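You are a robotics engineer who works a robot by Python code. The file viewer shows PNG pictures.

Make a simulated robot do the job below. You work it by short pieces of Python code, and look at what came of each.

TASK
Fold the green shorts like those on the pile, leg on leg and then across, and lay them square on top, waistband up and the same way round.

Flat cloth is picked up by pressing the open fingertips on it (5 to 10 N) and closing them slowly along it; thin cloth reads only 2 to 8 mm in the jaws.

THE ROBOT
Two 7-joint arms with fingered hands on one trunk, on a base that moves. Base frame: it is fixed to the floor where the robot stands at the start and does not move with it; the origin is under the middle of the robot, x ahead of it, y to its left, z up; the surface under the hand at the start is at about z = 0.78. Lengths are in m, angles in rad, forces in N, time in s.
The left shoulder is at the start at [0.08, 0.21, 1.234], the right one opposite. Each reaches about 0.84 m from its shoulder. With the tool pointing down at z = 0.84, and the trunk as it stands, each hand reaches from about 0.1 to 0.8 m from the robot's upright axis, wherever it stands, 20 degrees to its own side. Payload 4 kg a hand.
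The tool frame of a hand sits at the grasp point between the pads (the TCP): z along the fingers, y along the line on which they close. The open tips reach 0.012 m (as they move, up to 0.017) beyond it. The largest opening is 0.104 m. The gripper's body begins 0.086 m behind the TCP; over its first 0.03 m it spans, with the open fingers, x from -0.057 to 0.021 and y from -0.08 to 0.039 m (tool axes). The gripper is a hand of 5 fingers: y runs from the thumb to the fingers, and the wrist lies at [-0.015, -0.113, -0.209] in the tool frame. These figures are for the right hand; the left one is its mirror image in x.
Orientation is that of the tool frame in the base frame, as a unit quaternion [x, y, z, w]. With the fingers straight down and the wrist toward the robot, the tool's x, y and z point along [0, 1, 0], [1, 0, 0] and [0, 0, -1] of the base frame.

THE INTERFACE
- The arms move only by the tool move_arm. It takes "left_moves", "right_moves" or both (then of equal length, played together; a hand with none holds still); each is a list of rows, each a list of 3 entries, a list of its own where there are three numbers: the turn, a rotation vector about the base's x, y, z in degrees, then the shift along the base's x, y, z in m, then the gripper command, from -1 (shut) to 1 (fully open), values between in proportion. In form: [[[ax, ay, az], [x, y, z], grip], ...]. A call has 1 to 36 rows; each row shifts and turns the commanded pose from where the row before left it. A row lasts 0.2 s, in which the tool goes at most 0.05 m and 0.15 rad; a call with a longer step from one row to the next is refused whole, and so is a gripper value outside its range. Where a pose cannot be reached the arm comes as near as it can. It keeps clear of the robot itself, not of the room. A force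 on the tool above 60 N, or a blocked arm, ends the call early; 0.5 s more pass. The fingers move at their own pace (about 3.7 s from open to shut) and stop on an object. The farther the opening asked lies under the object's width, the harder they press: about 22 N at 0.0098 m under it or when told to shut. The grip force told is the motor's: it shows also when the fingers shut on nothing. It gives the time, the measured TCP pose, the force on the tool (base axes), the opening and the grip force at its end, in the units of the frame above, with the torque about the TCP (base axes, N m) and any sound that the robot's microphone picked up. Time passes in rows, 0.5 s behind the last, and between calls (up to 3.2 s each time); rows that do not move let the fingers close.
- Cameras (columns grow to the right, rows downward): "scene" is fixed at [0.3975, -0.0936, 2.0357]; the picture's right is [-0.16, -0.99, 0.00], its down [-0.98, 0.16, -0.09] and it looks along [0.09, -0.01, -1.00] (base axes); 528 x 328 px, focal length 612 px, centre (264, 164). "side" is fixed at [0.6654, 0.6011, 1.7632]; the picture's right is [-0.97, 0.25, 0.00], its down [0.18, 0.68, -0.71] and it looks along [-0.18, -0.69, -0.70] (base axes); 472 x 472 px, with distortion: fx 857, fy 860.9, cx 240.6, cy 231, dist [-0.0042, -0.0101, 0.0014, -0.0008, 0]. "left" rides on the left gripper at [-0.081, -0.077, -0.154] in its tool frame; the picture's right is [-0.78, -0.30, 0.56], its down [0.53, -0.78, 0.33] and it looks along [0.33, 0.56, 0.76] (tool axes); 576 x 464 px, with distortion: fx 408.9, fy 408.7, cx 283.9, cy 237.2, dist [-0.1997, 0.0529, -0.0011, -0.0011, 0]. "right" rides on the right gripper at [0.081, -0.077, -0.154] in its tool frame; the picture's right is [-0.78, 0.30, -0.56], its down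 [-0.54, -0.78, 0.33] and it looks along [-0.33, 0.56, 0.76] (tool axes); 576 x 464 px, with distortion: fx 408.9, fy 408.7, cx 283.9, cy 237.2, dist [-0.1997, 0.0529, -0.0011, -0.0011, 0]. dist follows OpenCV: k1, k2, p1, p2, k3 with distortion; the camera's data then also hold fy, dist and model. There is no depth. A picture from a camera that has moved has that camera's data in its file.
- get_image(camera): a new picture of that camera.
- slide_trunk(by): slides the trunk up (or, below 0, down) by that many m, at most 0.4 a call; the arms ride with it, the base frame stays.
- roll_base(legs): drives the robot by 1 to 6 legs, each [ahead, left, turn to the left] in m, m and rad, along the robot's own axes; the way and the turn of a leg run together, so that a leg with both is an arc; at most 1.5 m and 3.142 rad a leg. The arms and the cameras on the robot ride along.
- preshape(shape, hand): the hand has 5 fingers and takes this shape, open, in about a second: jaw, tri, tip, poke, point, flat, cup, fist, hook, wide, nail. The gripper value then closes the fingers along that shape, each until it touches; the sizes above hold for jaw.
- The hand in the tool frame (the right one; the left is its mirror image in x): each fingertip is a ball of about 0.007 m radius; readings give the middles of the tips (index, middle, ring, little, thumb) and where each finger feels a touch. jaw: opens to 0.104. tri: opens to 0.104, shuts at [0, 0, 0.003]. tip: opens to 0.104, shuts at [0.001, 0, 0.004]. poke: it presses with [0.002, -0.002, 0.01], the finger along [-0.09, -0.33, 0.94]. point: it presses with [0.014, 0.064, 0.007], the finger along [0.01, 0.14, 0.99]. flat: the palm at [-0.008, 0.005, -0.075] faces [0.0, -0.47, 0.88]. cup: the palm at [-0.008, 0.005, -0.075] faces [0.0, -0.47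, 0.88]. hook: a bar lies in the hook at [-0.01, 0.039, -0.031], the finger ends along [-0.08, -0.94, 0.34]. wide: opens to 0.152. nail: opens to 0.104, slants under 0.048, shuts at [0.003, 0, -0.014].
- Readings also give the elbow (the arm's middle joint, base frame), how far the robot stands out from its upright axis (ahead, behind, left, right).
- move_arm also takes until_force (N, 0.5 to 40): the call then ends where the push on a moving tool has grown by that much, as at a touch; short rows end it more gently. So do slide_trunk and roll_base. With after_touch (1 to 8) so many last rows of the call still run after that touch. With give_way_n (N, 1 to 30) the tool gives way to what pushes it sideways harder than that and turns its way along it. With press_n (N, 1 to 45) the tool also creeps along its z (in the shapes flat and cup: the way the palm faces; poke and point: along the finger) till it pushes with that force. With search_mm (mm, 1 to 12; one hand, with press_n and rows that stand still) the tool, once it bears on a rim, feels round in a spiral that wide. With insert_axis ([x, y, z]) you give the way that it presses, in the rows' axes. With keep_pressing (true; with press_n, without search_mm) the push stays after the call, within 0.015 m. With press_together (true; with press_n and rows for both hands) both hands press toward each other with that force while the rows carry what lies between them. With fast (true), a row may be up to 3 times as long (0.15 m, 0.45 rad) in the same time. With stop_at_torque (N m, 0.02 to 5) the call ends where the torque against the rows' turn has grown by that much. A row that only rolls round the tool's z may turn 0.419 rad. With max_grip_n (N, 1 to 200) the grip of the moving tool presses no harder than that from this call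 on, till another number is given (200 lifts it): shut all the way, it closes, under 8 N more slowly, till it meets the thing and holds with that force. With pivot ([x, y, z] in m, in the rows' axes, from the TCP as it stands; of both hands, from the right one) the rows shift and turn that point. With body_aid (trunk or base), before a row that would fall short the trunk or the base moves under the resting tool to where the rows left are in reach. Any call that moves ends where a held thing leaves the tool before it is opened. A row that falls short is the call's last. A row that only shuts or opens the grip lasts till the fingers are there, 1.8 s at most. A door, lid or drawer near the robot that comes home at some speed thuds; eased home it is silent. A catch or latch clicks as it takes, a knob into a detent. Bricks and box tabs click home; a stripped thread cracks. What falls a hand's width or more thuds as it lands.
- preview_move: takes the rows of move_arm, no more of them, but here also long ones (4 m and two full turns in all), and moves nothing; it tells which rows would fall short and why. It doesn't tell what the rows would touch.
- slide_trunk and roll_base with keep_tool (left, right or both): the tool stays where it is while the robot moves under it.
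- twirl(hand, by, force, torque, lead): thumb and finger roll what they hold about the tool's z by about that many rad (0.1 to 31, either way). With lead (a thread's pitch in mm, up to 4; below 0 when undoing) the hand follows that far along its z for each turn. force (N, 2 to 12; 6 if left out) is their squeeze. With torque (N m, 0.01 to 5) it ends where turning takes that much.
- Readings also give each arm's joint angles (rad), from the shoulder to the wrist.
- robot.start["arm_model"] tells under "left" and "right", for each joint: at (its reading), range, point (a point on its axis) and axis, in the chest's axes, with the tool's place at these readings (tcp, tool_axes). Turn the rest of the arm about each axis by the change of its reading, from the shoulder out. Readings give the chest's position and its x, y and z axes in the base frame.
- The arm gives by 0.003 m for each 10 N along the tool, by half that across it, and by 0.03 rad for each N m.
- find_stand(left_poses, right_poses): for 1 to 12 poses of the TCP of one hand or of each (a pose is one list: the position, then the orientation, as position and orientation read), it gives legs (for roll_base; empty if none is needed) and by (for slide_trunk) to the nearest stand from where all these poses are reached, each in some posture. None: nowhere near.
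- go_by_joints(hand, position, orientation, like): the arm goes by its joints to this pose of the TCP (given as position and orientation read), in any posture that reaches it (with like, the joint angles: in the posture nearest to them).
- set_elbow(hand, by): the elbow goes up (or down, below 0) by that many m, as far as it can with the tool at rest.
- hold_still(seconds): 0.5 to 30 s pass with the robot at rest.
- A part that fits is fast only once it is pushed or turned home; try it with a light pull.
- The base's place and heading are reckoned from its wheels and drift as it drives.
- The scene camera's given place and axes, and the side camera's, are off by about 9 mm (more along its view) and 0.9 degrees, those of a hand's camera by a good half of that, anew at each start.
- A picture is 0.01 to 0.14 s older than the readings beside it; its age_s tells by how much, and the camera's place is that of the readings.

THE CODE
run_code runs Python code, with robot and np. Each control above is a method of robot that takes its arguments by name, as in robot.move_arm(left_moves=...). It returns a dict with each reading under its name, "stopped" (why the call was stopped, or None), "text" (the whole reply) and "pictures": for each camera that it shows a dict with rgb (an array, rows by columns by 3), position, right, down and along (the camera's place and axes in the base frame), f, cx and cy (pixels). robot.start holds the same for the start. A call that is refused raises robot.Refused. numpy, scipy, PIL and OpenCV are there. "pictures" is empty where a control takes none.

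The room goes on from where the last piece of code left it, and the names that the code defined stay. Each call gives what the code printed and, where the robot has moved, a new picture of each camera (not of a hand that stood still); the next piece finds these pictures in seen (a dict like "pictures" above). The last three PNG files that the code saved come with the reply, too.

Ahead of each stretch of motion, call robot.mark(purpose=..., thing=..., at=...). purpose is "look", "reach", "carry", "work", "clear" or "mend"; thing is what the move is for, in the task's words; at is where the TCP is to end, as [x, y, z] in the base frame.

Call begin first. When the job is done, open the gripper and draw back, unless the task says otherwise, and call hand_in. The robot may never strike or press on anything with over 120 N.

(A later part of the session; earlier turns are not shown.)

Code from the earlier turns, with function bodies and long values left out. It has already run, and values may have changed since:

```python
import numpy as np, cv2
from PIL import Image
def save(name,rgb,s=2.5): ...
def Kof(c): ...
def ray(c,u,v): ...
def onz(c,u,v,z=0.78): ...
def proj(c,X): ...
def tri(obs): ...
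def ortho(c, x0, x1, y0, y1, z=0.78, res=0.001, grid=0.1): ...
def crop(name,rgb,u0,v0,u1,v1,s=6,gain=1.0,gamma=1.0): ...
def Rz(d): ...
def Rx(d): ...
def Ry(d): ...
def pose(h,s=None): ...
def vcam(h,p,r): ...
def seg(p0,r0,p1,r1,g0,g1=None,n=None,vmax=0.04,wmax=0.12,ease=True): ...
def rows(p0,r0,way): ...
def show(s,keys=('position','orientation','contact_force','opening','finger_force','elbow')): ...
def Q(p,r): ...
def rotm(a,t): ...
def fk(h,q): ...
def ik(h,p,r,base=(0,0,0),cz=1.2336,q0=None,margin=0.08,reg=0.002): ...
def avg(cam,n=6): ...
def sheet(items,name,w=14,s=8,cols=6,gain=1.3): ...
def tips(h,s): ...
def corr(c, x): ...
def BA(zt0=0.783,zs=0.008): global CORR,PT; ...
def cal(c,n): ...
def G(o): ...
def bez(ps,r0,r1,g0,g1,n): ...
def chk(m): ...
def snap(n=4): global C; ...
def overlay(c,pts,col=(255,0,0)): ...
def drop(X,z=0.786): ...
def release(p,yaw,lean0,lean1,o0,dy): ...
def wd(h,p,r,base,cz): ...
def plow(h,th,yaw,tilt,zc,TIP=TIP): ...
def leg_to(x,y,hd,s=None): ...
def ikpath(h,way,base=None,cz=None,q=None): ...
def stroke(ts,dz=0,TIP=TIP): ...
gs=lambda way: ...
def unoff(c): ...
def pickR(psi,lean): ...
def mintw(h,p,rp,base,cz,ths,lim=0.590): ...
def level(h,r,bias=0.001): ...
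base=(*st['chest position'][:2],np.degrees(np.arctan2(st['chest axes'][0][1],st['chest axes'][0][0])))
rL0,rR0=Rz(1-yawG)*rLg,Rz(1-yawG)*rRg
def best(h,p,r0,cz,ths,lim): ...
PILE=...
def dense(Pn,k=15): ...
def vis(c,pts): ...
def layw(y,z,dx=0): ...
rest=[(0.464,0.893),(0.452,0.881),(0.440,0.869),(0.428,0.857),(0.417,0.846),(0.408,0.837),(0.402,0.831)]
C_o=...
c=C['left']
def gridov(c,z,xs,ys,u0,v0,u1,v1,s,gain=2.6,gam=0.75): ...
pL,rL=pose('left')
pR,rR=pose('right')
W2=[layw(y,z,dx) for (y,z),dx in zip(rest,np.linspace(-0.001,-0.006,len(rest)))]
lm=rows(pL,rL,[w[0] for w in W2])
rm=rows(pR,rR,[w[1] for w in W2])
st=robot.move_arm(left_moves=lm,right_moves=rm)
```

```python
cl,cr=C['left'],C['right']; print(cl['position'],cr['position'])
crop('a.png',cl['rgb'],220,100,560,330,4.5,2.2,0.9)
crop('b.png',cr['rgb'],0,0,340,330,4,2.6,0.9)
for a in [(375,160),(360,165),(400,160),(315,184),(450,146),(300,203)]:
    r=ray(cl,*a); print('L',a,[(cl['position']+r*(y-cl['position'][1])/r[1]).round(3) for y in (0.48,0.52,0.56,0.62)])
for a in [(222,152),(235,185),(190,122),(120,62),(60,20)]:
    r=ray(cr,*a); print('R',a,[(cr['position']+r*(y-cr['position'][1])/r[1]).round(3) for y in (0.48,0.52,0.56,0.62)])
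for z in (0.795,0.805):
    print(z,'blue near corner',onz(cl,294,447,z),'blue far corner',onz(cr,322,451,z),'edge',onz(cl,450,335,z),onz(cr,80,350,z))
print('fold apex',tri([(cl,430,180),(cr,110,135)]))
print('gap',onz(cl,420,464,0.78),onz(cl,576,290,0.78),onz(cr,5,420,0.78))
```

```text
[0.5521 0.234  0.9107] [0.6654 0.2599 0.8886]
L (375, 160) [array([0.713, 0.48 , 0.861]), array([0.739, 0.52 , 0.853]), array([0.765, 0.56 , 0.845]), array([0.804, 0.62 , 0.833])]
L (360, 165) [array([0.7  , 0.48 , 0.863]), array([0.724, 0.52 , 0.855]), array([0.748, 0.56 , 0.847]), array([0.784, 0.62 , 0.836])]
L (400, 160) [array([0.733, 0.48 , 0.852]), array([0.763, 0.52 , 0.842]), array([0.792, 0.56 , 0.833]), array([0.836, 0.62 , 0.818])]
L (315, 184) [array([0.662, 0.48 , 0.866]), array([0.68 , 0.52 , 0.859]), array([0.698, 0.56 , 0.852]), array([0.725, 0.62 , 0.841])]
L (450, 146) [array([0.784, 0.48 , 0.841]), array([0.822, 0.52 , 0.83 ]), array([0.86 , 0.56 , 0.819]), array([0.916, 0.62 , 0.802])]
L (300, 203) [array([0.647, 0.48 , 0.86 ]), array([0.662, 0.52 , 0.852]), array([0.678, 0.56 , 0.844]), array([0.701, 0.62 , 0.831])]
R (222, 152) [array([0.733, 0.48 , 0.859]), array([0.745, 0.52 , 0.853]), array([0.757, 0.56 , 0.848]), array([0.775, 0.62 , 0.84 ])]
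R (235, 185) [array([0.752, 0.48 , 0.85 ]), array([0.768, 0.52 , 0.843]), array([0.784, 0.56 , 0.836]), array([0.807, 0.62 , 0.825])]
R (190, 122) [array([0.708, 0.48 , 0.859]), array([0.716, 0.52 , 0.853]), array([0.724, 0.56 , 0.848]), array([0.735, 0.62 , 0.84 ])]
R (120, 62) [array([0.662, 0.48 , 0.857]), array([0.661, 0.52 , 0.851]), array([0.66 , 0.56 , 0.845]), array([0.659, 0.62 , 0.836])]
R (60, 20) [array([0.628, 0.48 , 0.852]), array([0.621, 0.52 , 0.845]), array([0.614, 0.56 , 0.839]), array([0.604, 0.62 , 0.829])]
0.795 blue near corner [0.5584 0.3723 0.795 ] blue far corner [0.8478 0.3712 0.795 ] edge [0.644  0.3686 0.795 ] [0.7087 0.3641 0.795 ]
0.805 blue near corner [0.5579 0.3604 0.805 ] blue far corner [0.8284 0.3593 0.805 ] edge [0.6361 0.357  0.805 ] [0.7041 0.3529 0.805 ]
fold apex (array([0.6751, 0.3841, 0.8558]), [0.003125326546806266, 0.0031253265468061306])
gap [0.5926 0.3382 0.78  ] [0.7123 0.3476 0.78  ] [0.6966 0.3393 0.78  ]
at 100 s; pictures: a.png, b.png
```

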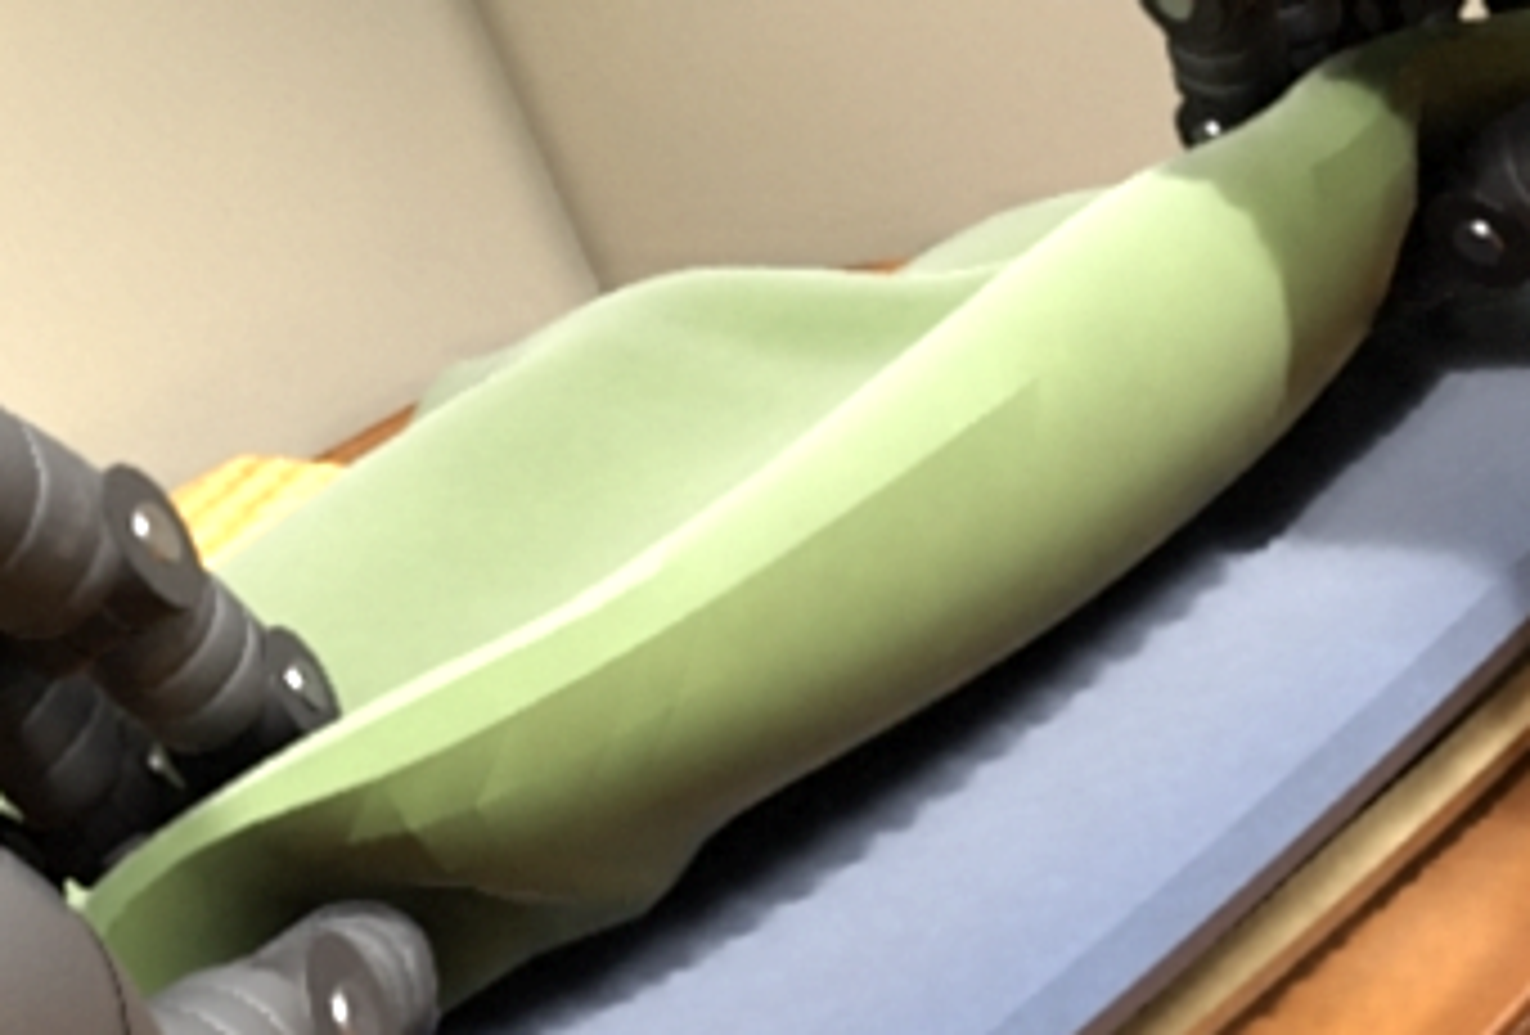

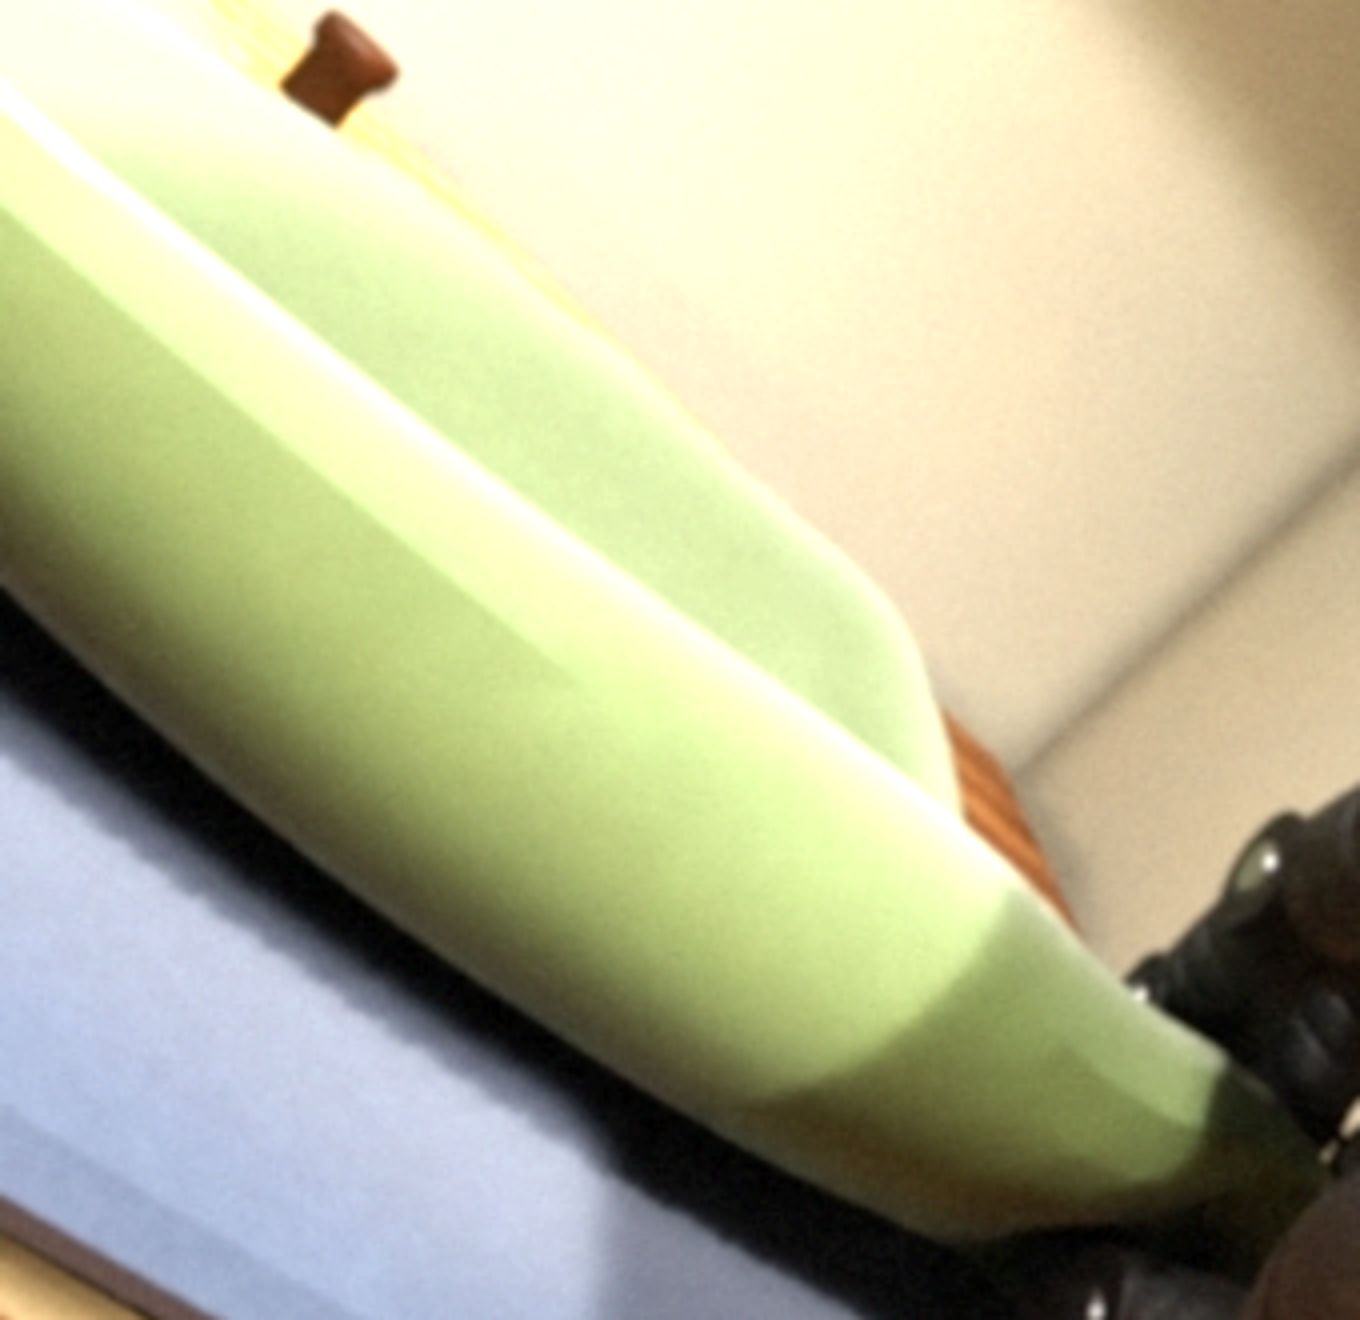

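```python
def boost(rgb,u0,v0,u1,v1,s,gain,sig=1.0,gam=0.6):
    a=cv2.GaussianBlur(np.asarray(rgb).astype(np.float32),(0,0),sig)[v0:v1,u0:u1]/255
    return cv2.resize((np.clip(a*gain,0,1)**gam*255).astype(np.uint8),None,fx=s,fy=s,interpolation=cv2.INTER_CUBIC)
Image.fromarray(boost(C_o['left']['rgb'],220,220,576,440,4.5,6,0.7)).save('a.png')
Image.fromarray(boost(C_o['right']['rgb'],0,230,340,440,4.5,9,1.2)).save('b.png')
```

```text
at 100 s; pictures: a.png, b.png
```

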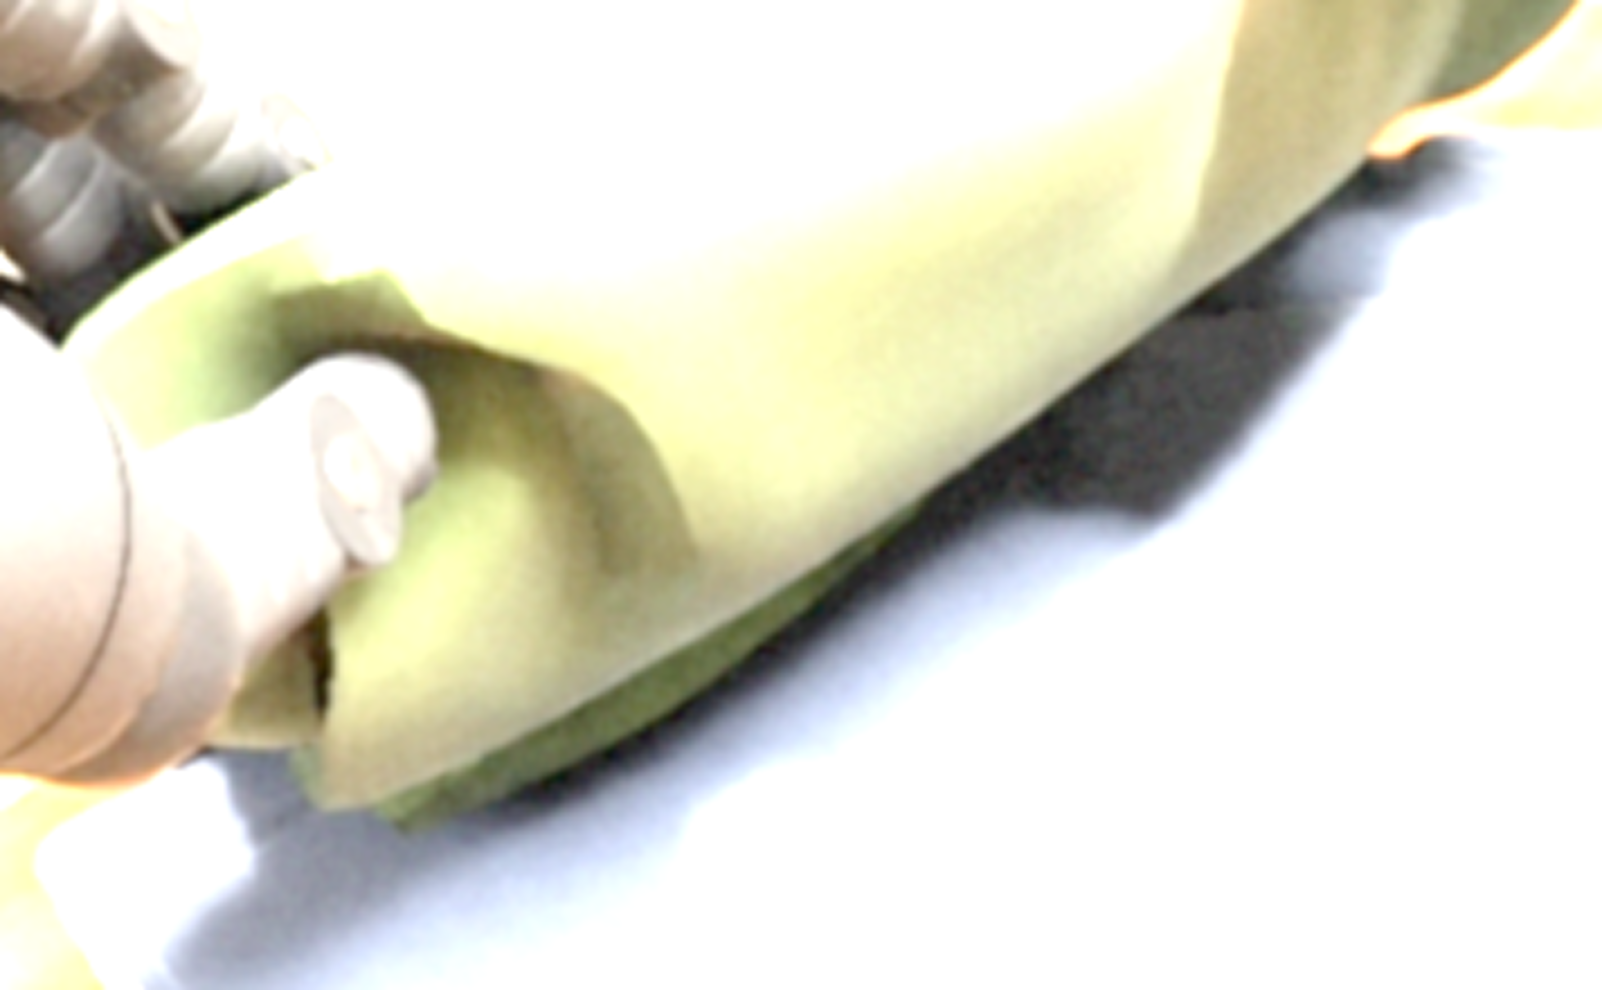

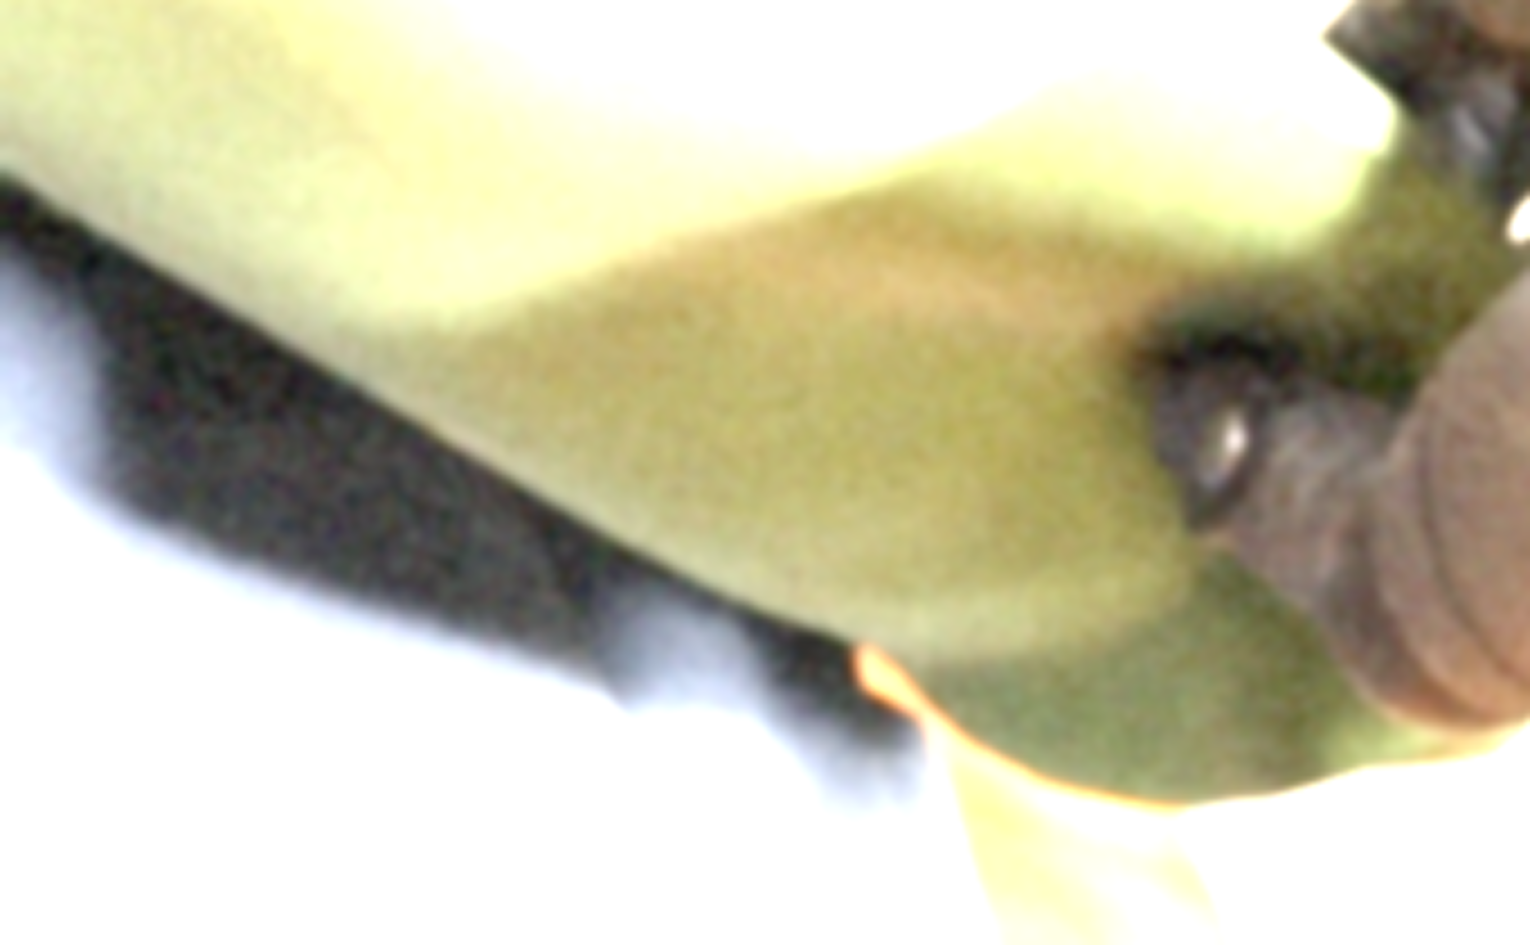

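```python
pL,rL=pose('left'); pR,rR=pose('right')
def pair(x,y,z,thl,twl,thr,twr,dy=0.002):
    return (np.array([x,y,z]),Rz(-twl)*Rx(thl)*rL0,-1),(np.array([x+0.194,y+dy,z]),Rz(-twr)*Rx(thr)*rR0,-1)
eL,eR=pair(0.575,0.312,0.836,38,22,36,4)
print(wd('left',*eL[:2],base,1.04),wd('right',*eR[:2],base,1.04))
n=9
lm=rows(pL,rL,seg(pL,rL,*eL[:2],-1,n=n)); rm=rows(pR,rR,seg(pR,rR,*eR[:2],-1,n=n))
pv=robot.preview_move(left_moves=lm,right_moves=rm)['text']; print(pv.split('\n')[0])
ikpath('left',[eL],base); ikpath('right',[eR],base)
if pv.startswith('every'):
    robot.mark(purpose='mend',thing='unroll the waistband of the green shorts',at=eR[0].tolist())
    st=robot.move_arm(left_moves=lm,right_moves=rm); show(st)
    snap(4); C_q=C
    crop('a.png',C['left']['rgb'],150,80,576,400,3.5,2.0,0.9)
    crop('b.png',C['right']['rgb'],0,0,400,400,3,2.2,0.9)
```

```text
0.5702402434590607 0.5286889733348525
every row is in reach
left 0 [-1.29  1.11  0.56  0.51 -1.87 -0.92  1.69] 0.0 0.0 elb [0.115 0.146 0.892] wr [0.415 0.149 0.906]
right 0 [ 1.23  1.18 -1.2   0.86  2.25 -0.83 -1.48] 0.0 0.0 elb [ 0.485 -0.074  0.92 ] wr [0.731 0.099 0.932]
t 101.8 stopped None
left {'position': [0.574, 0.3121, 0.836], 'orientation': [0.249, 0.891, 0.313, 0.216], 'contact_force': [1.5, 1.2, -2.1], 'opening': 0.007, 'finger_force': 22.1, 'elbow': [0.111, 0.14, 0.89]}
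right {'position': [0.7686, 0.3134, 0.8352], 'orientation': [0.058, 0.941, 0.318, 0.101], 'contact_force': [1.1, -0.1, 2.1], 'opening': 0.0122, 'finger_force': 22.0, 'elbow': [0.484, -0.078, 0.918]}
at 102 s; pictures: scene, right, left, side, a.png, b.png
```

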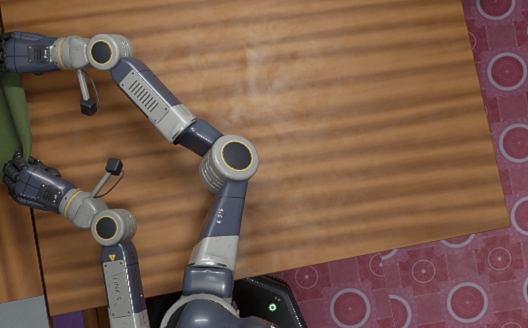

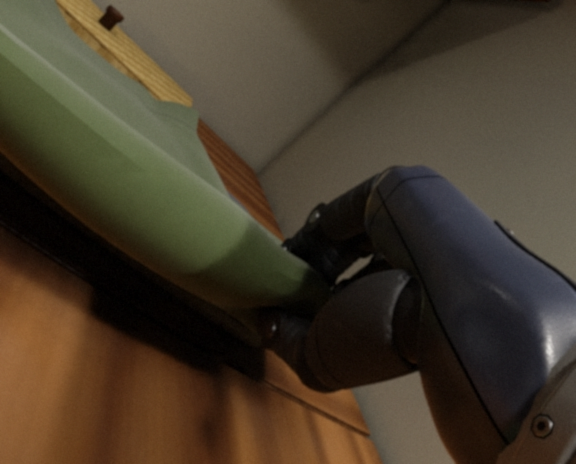

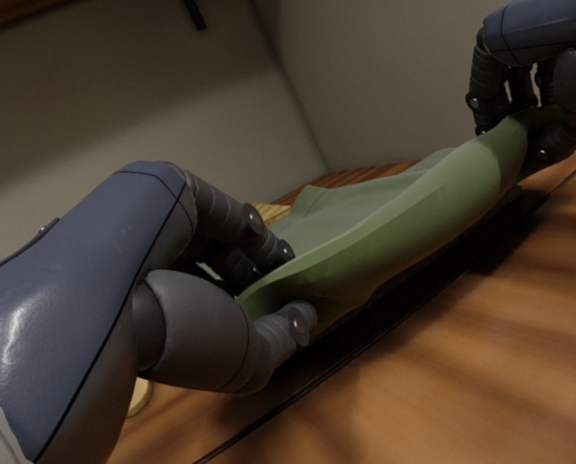

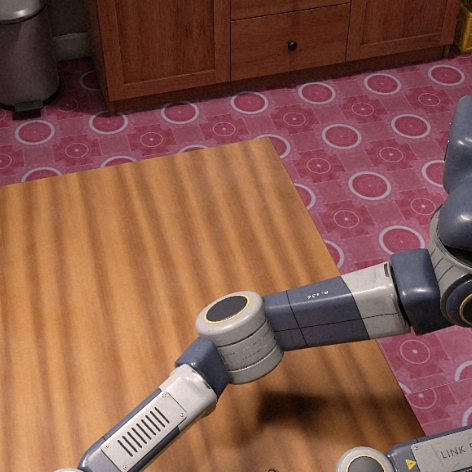

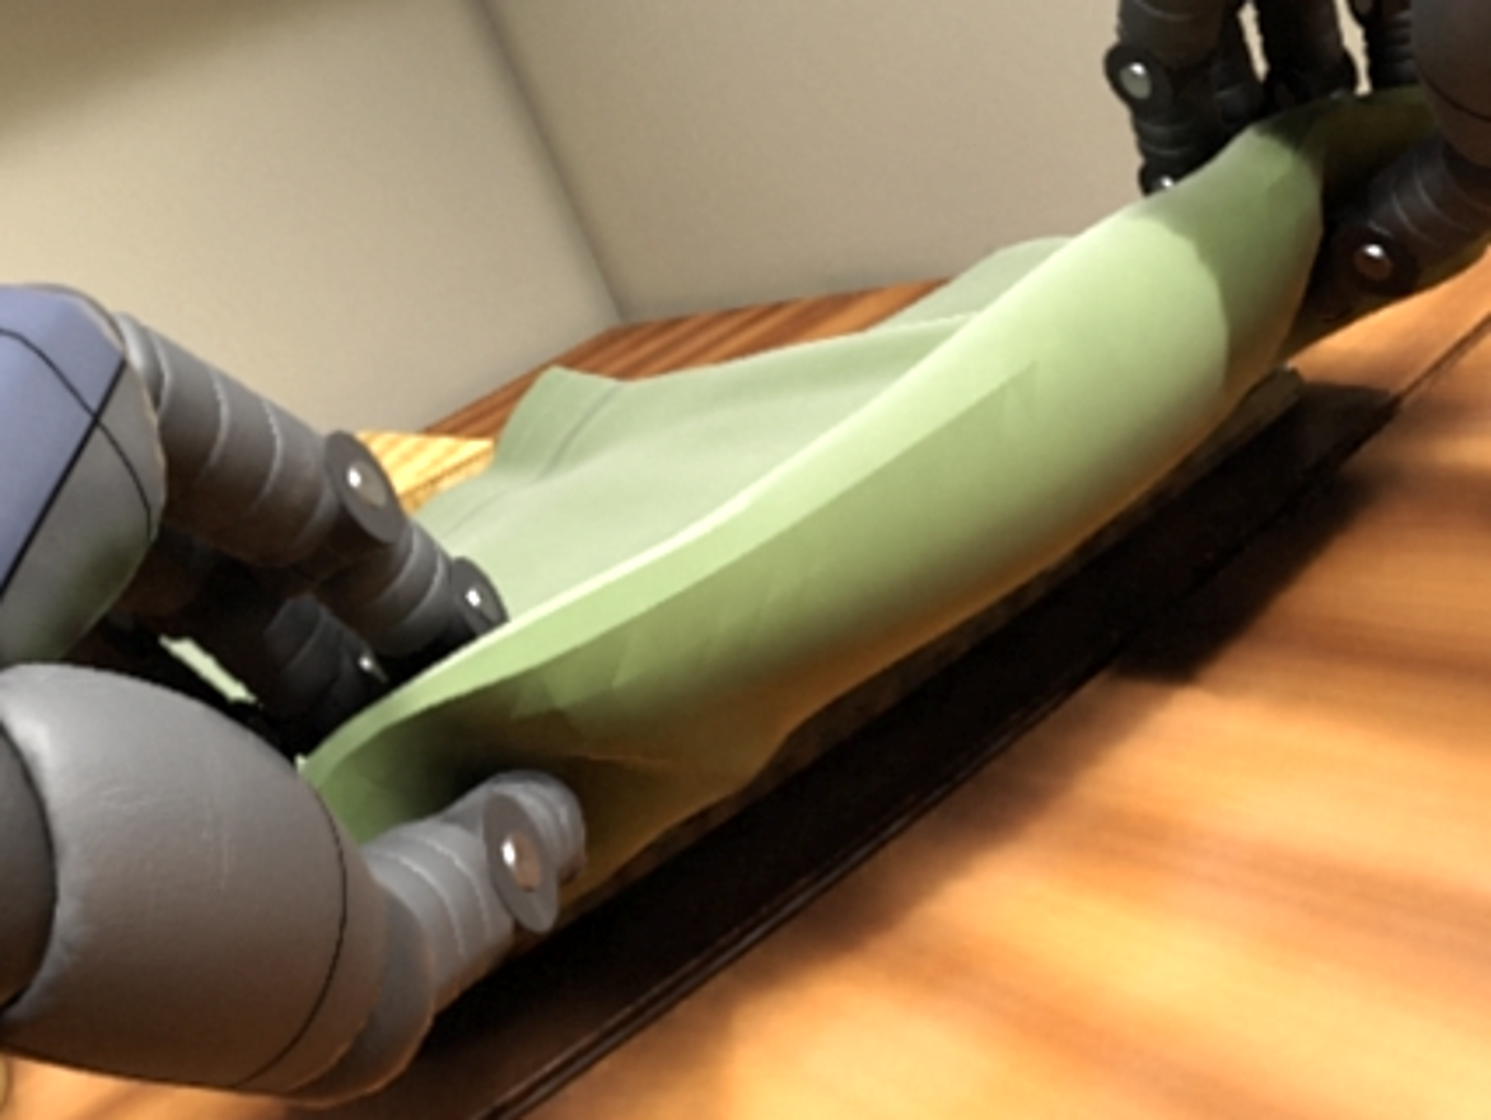

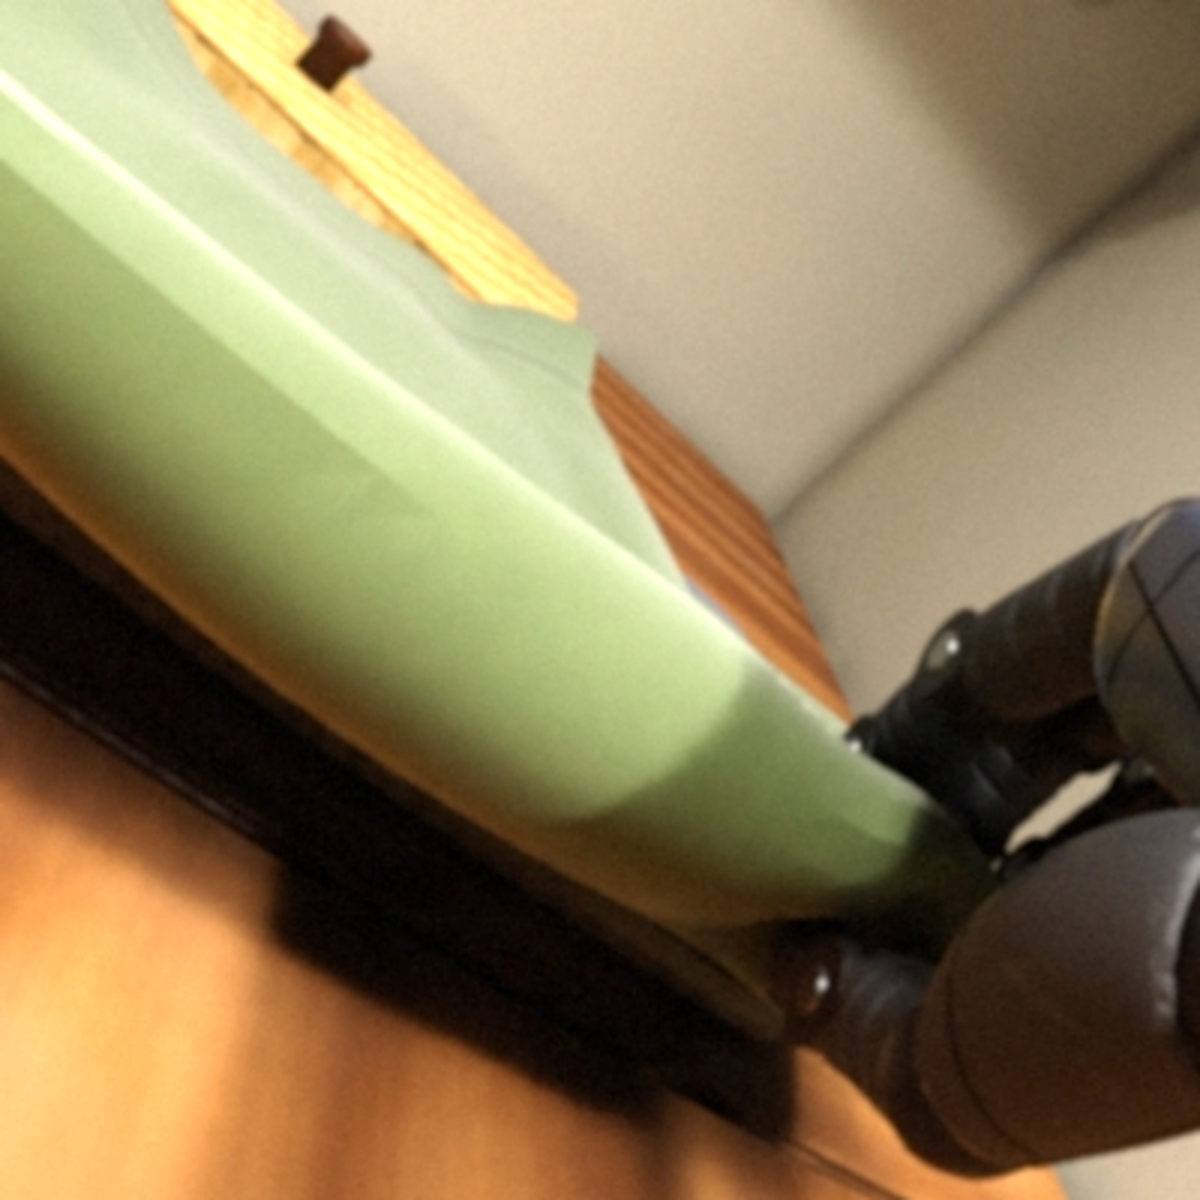

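```python
cl,cr=C['left'],C['right']; print(cl['position'],cr['position'])
print('waist far corner',tri([(cl,308,184.7),(cr,198,110.7)]))
print('seam far end',tri([(cl,150+628/3.5,80+380/3.5),(cr,590/3,390/3)]))
print('dip',tri([(cl,150+495/3.5,80+460/3.5),(cr,478/3,302/3)]))
for a in [(57,1),(66,22),(85,45),(120,72),(145,88)]:
    r=ray(cr,*a); print('R',a,[(cr['position']+r*(y-cr['position'][1])/r[1]).round(3) for y in (0.50,0.53)])
for a in [(445,149),(425,160),(405,172)]:
    r=ray(cl,*a); print('L',a,[(cl['position']+r*(y-cl['position'][1])/r[1]).round(3) for y in (0.42,0.45,0.48)])
Image.fromarray(ortho(C['scene'],0.45,0.9,0.15,0.45,z=0.83,res=0.0005,grid=0.05)).save('o.png')
Image.fromarray(boost(cr['rgb'],0,0,280,230,5,2.2,0.5,1.0)).save('b.png')
```

```text
[0.5315 0.1459 0.9155] [0.6518 0.171  0.8984]
waist far corner (array([0.7249, 0.5564, 0.8428]), [0.0008490929987092989, 0.0008490929987092347])
seam far end (array([0.729 , 0.5209, 0.8347]), [0.0009404785001734916, 0.0009404785001733863])
dip (array([0.693 , 0.5556, 0.8255]), [0.0007049488085524686, 0.0007049488085523113])
R (57, 1) [array([0.585, 0.5  , 0.841]), array([0.579, 0.53 , 0.835])]
R (66, 22) [array([0.599, 0.5  , 0.834]), array([0.594, 0.53 , 0.828])]
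R (85, 45) [array([0.619, 0.5  , 0.83 ]), array([0.616, 0.53 , 0.824])]
R (120, 72) [array([0.651, 0.5  , 0.833]), array([0.651, 0.53 , 0.827])]
R (145, 88) [array([0.673, 0.5  , 0.836]), array([0.675, 0.53 , 0.831])]
L (445, 149) [array([0.802, 0.42 , 0.836]), array([0.831, 0.45 , 0.827]), array([0.861, 0.48 , 0.818])]
L (425, 160) [array([0.775, 0.42 , 0.836]), array([0.801, 0.45 , 0.828]), array([0.828, 0.48 , 0.819])]
L (405, 172) [array([0.749, 0.42 , 0.836]), array([0.773, 0.45 , 0.828]), array([0.797, 0.48 , 0.819])]
at 102 s; pictures: o.png, b.png
```

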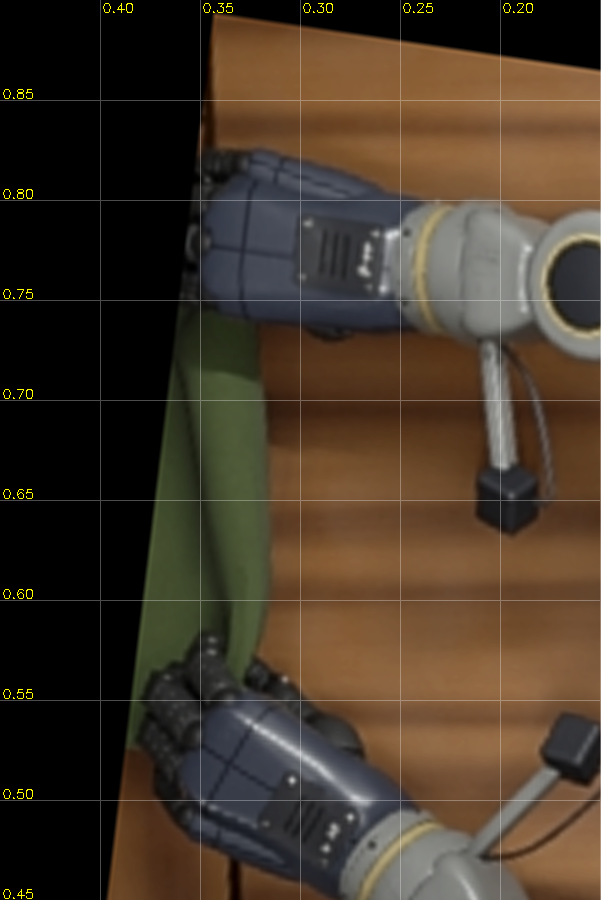

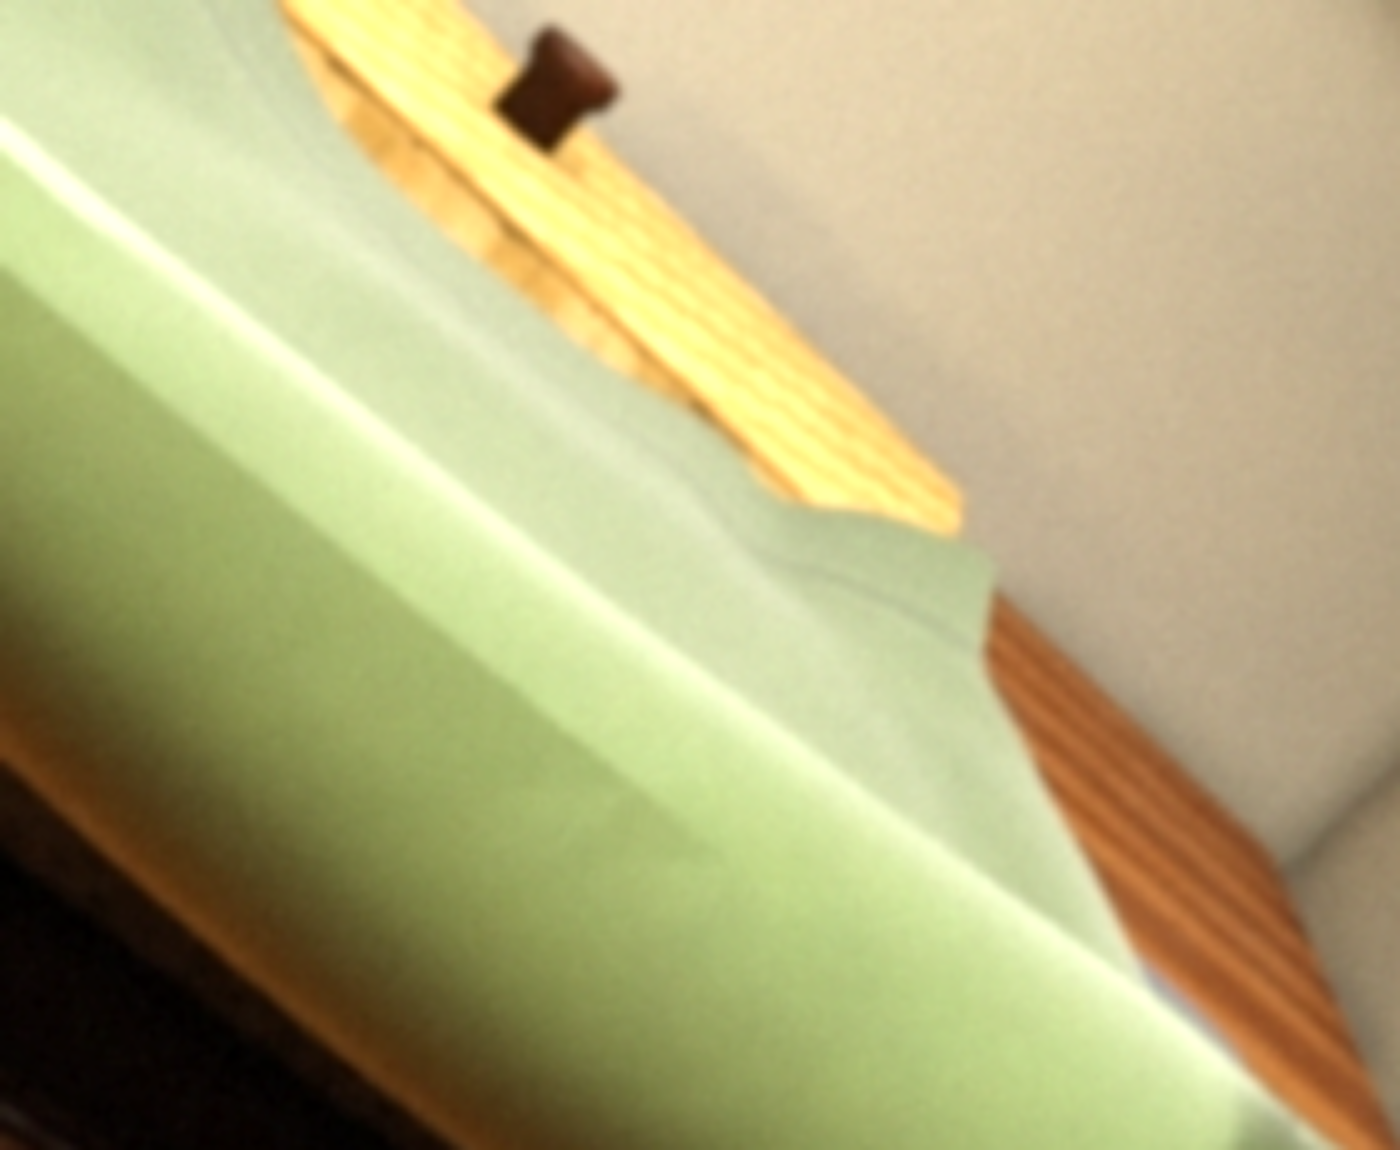

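```python
pL,rL=pose('left'); pR,rR=pose('right')
def pr(yc,z,x,skew,thl,twl,thr,twr):
    # x: left grip's x; skew: how much further left the left grip is than the right one
    return (np.array([x,yc+skew/2,z]),Rz(-twl)*Rx(thl)*rL0,-1),(np.array([x+np.sqrt(0.194**2-skew**2),yc-skew/2,z]),Rz(-twr)*Rx(thr)*rR0,-1)
from scipy.interpolate import PchipInterpolator
def spl(keys,n,ease=True):
    K=np.array(keys,float); d=np.r_[0,np.cumsum(np.linalg.norm(np.diff(K[:,:2],axis=0),axis=1))]; d/=d[-1]
    t=np.linspace(0,1,n+1)[1:]; s=(0.3*t+0.7*(3*t**2-2*t**3)) if ease else t
    return [pr(*k) for k in PchipInterpolator(d,K)(s)]
up=spl([(0.313,0.836,0.574,-0.002,38,22,36,4),(0.36,0.895,0.575,0,42,21,42,6),(0.44,0.985,0.576,0.004,47,20,48,12),(0.50,1.05,0.577,0.008,50,21,52,16),(0.56,1.068,0.578,0.014,52,22,55,20),(0.620,1.062,0.578,0.018,53,24,57,24)],26)
lm=rows(pL,rL,[w[0] for w in up]); rm=rows(pR,rR,[w[1] for w in up]); print(chk(lm),chk(rm))
print(wd('left',*up[-1][0][:2],base,1.04),wd('right',*up[-1][1][:2],base,1.04))
pv=robot.preview_move(left_moves=lm,right_moves=rm)['text']; print(pv.split('\n')[0])
if pv.startswith('every'):
    robot.mark(purpose='mend',thing='lay the folded green shorts anew on the pile',at=[0.778,0.39,0.832])
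    st=robot.move_arm(left_moves=lm,right_moves=rm); show(st); print(st['left_joint angles'],st['right_joint angles'],st['chest position'])
```

```text
(np.float64(0.0224), np.float64(0.015)) (np.float64(0.0219), np.float64(0.026))
0.5902212717107608 0.5886811530577197
every row is in reach
t 107.9 stopped None
left {'position': [0.5792, 0.6292, 1.0614], 'orientation': [0.274, 0.831, 0.426, 0.23], 'contact_force': [2.6, 1.8, -4.0], 'opening': 0.0073, 'finger_force': 21.6, 'elbow': [0.152, 0.316, 1.004]}
right {'position': [0.7734, 0.6129, 1.0614], 'orientation': [0.221, 0.842, 0.456, 0.186], 'contact_force': [0.3, -0.4, 0.4], 'opening': 0.0122, 'finger_force': 22.2, 'elbow': [0.472, 0.169, 1.02]}
[-0.675, 1.513, 0.529, 0.29, -1.862, -0.398, 1.419] [0.374, 1.55, -0.916, 0.29, 2.178, -0.148, -1.342] [0.005, 0.0515, 1.0385]
at 108 s; pictures: scene, right, left, side
```

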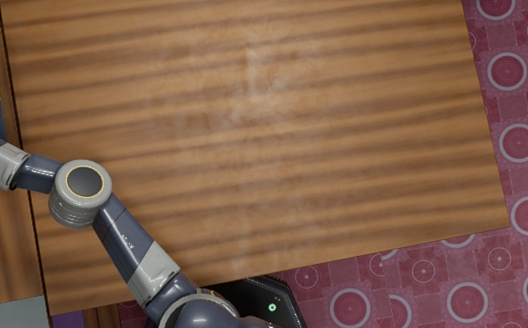

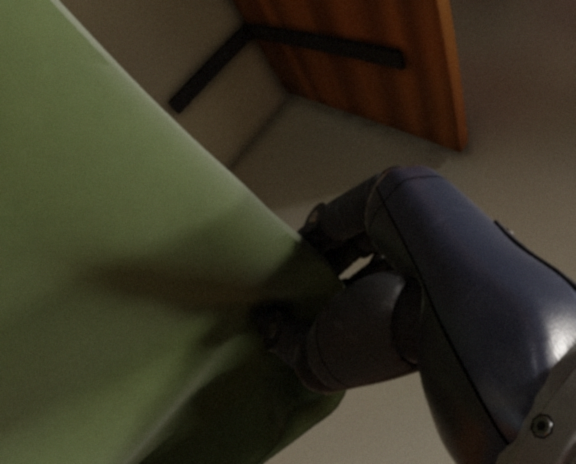

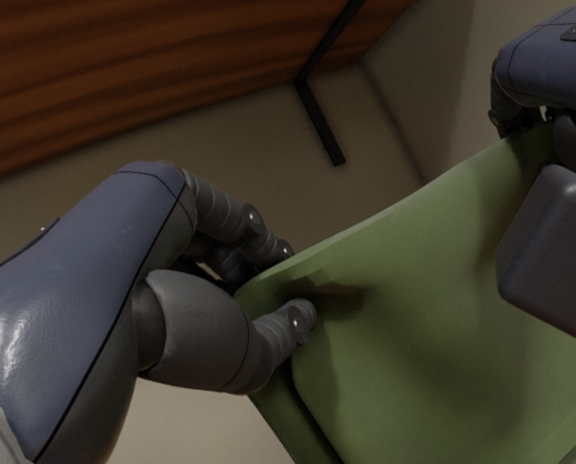

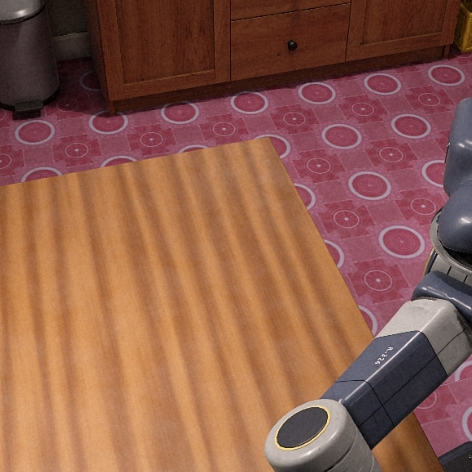

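```python
pL,rL=pose('left'); pR,rR=pose('right')
def lay2(y,z):
    f=np.clip((0.620-y)/(0.620-0.392),0,1); gq=np.clip((1.03-z)/(1.03-0.833),0,1)
    return pr(y,z,0.578+0.007*min(1,1.6*f),0.018-0.020*min(1,1.8*f),53-15*gq,24-5*min(1,2*f),57-19*gq,24-20*min(1,1.4*f))
path=[(0.620,1.052),(0.620,1.041),(0.617,1.032),(0.607,1.026),(0.594,1.021),(0.580,1.015),(0.568,1.006),(0.562,0.995),(0.558,0.984),(0.549,0.975),(0.535,0.967),(0.520,0.959),(0.505,0.949),(0.492,0.937),(0.481,0.925),(0.473,0.916)]
rest=[(0.463,0.905),(0.450,0.891),(0.436,0.876),(0.423,0.862),(0.411,0.850),(0.401,0.840),(0.395,0.834)]
W=[lay2(*a) for a in path]; W2=[lay2(*a) for a in rest]
lm=rows(pL,rL,[w[0] for w in W+W2]); rm=rows(pR,rR,[w[1] for w in W+W2]); print(chk(lm),chk(rm))
pv=robot.preview_move(left_moves=lm,right_moves=rm)['text']; print(pv.split('\n')[0])
if pv.startswith('every'):
    st=robot.move_arm(left_moves=lm[:len(W)],right_moves=rm[:len(W)]); show(st)
    snap(6); C_r=C
    Image.fromarray(boost(C['left']['rgb'],190,200,576,464,4,4,0.6,0.7)).save('a.png')
    Image.fromarray(boost(C['right']['rgb'],0,200,386,464,4,5,0.8,0.7)).save('b.png')
```

```text
(np.float64(0.0205), np.float64(0.02)) (np.float64(0.0205), np.float64(0.036))
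every row is in reach
t 113.4 stopped None
left {'position': [0.5846, 0.4714, 0.916], 'orientation': [0.235, 0.874, 0.371, 0.21], 'contact_force': [0.5, 1.7, -2.1], 'opening': 0.0073, 'finger_force': 22.2, 'elbow': [0.142, 0.21, 0.92]}
right {'position': [0.7772, 0.4724, 0.9167], 'orientation': [0.078, 0.908, 0.396, 0.114], 'contact_force': [1.6, -0.7, 0.8], 'opening': 0.0122, 'finger_force': 21.3, 'elbow': [0.502, 0.047, 0.942]}
at 114 s; pictures: scene, right, left, side, a.png, b.png
```

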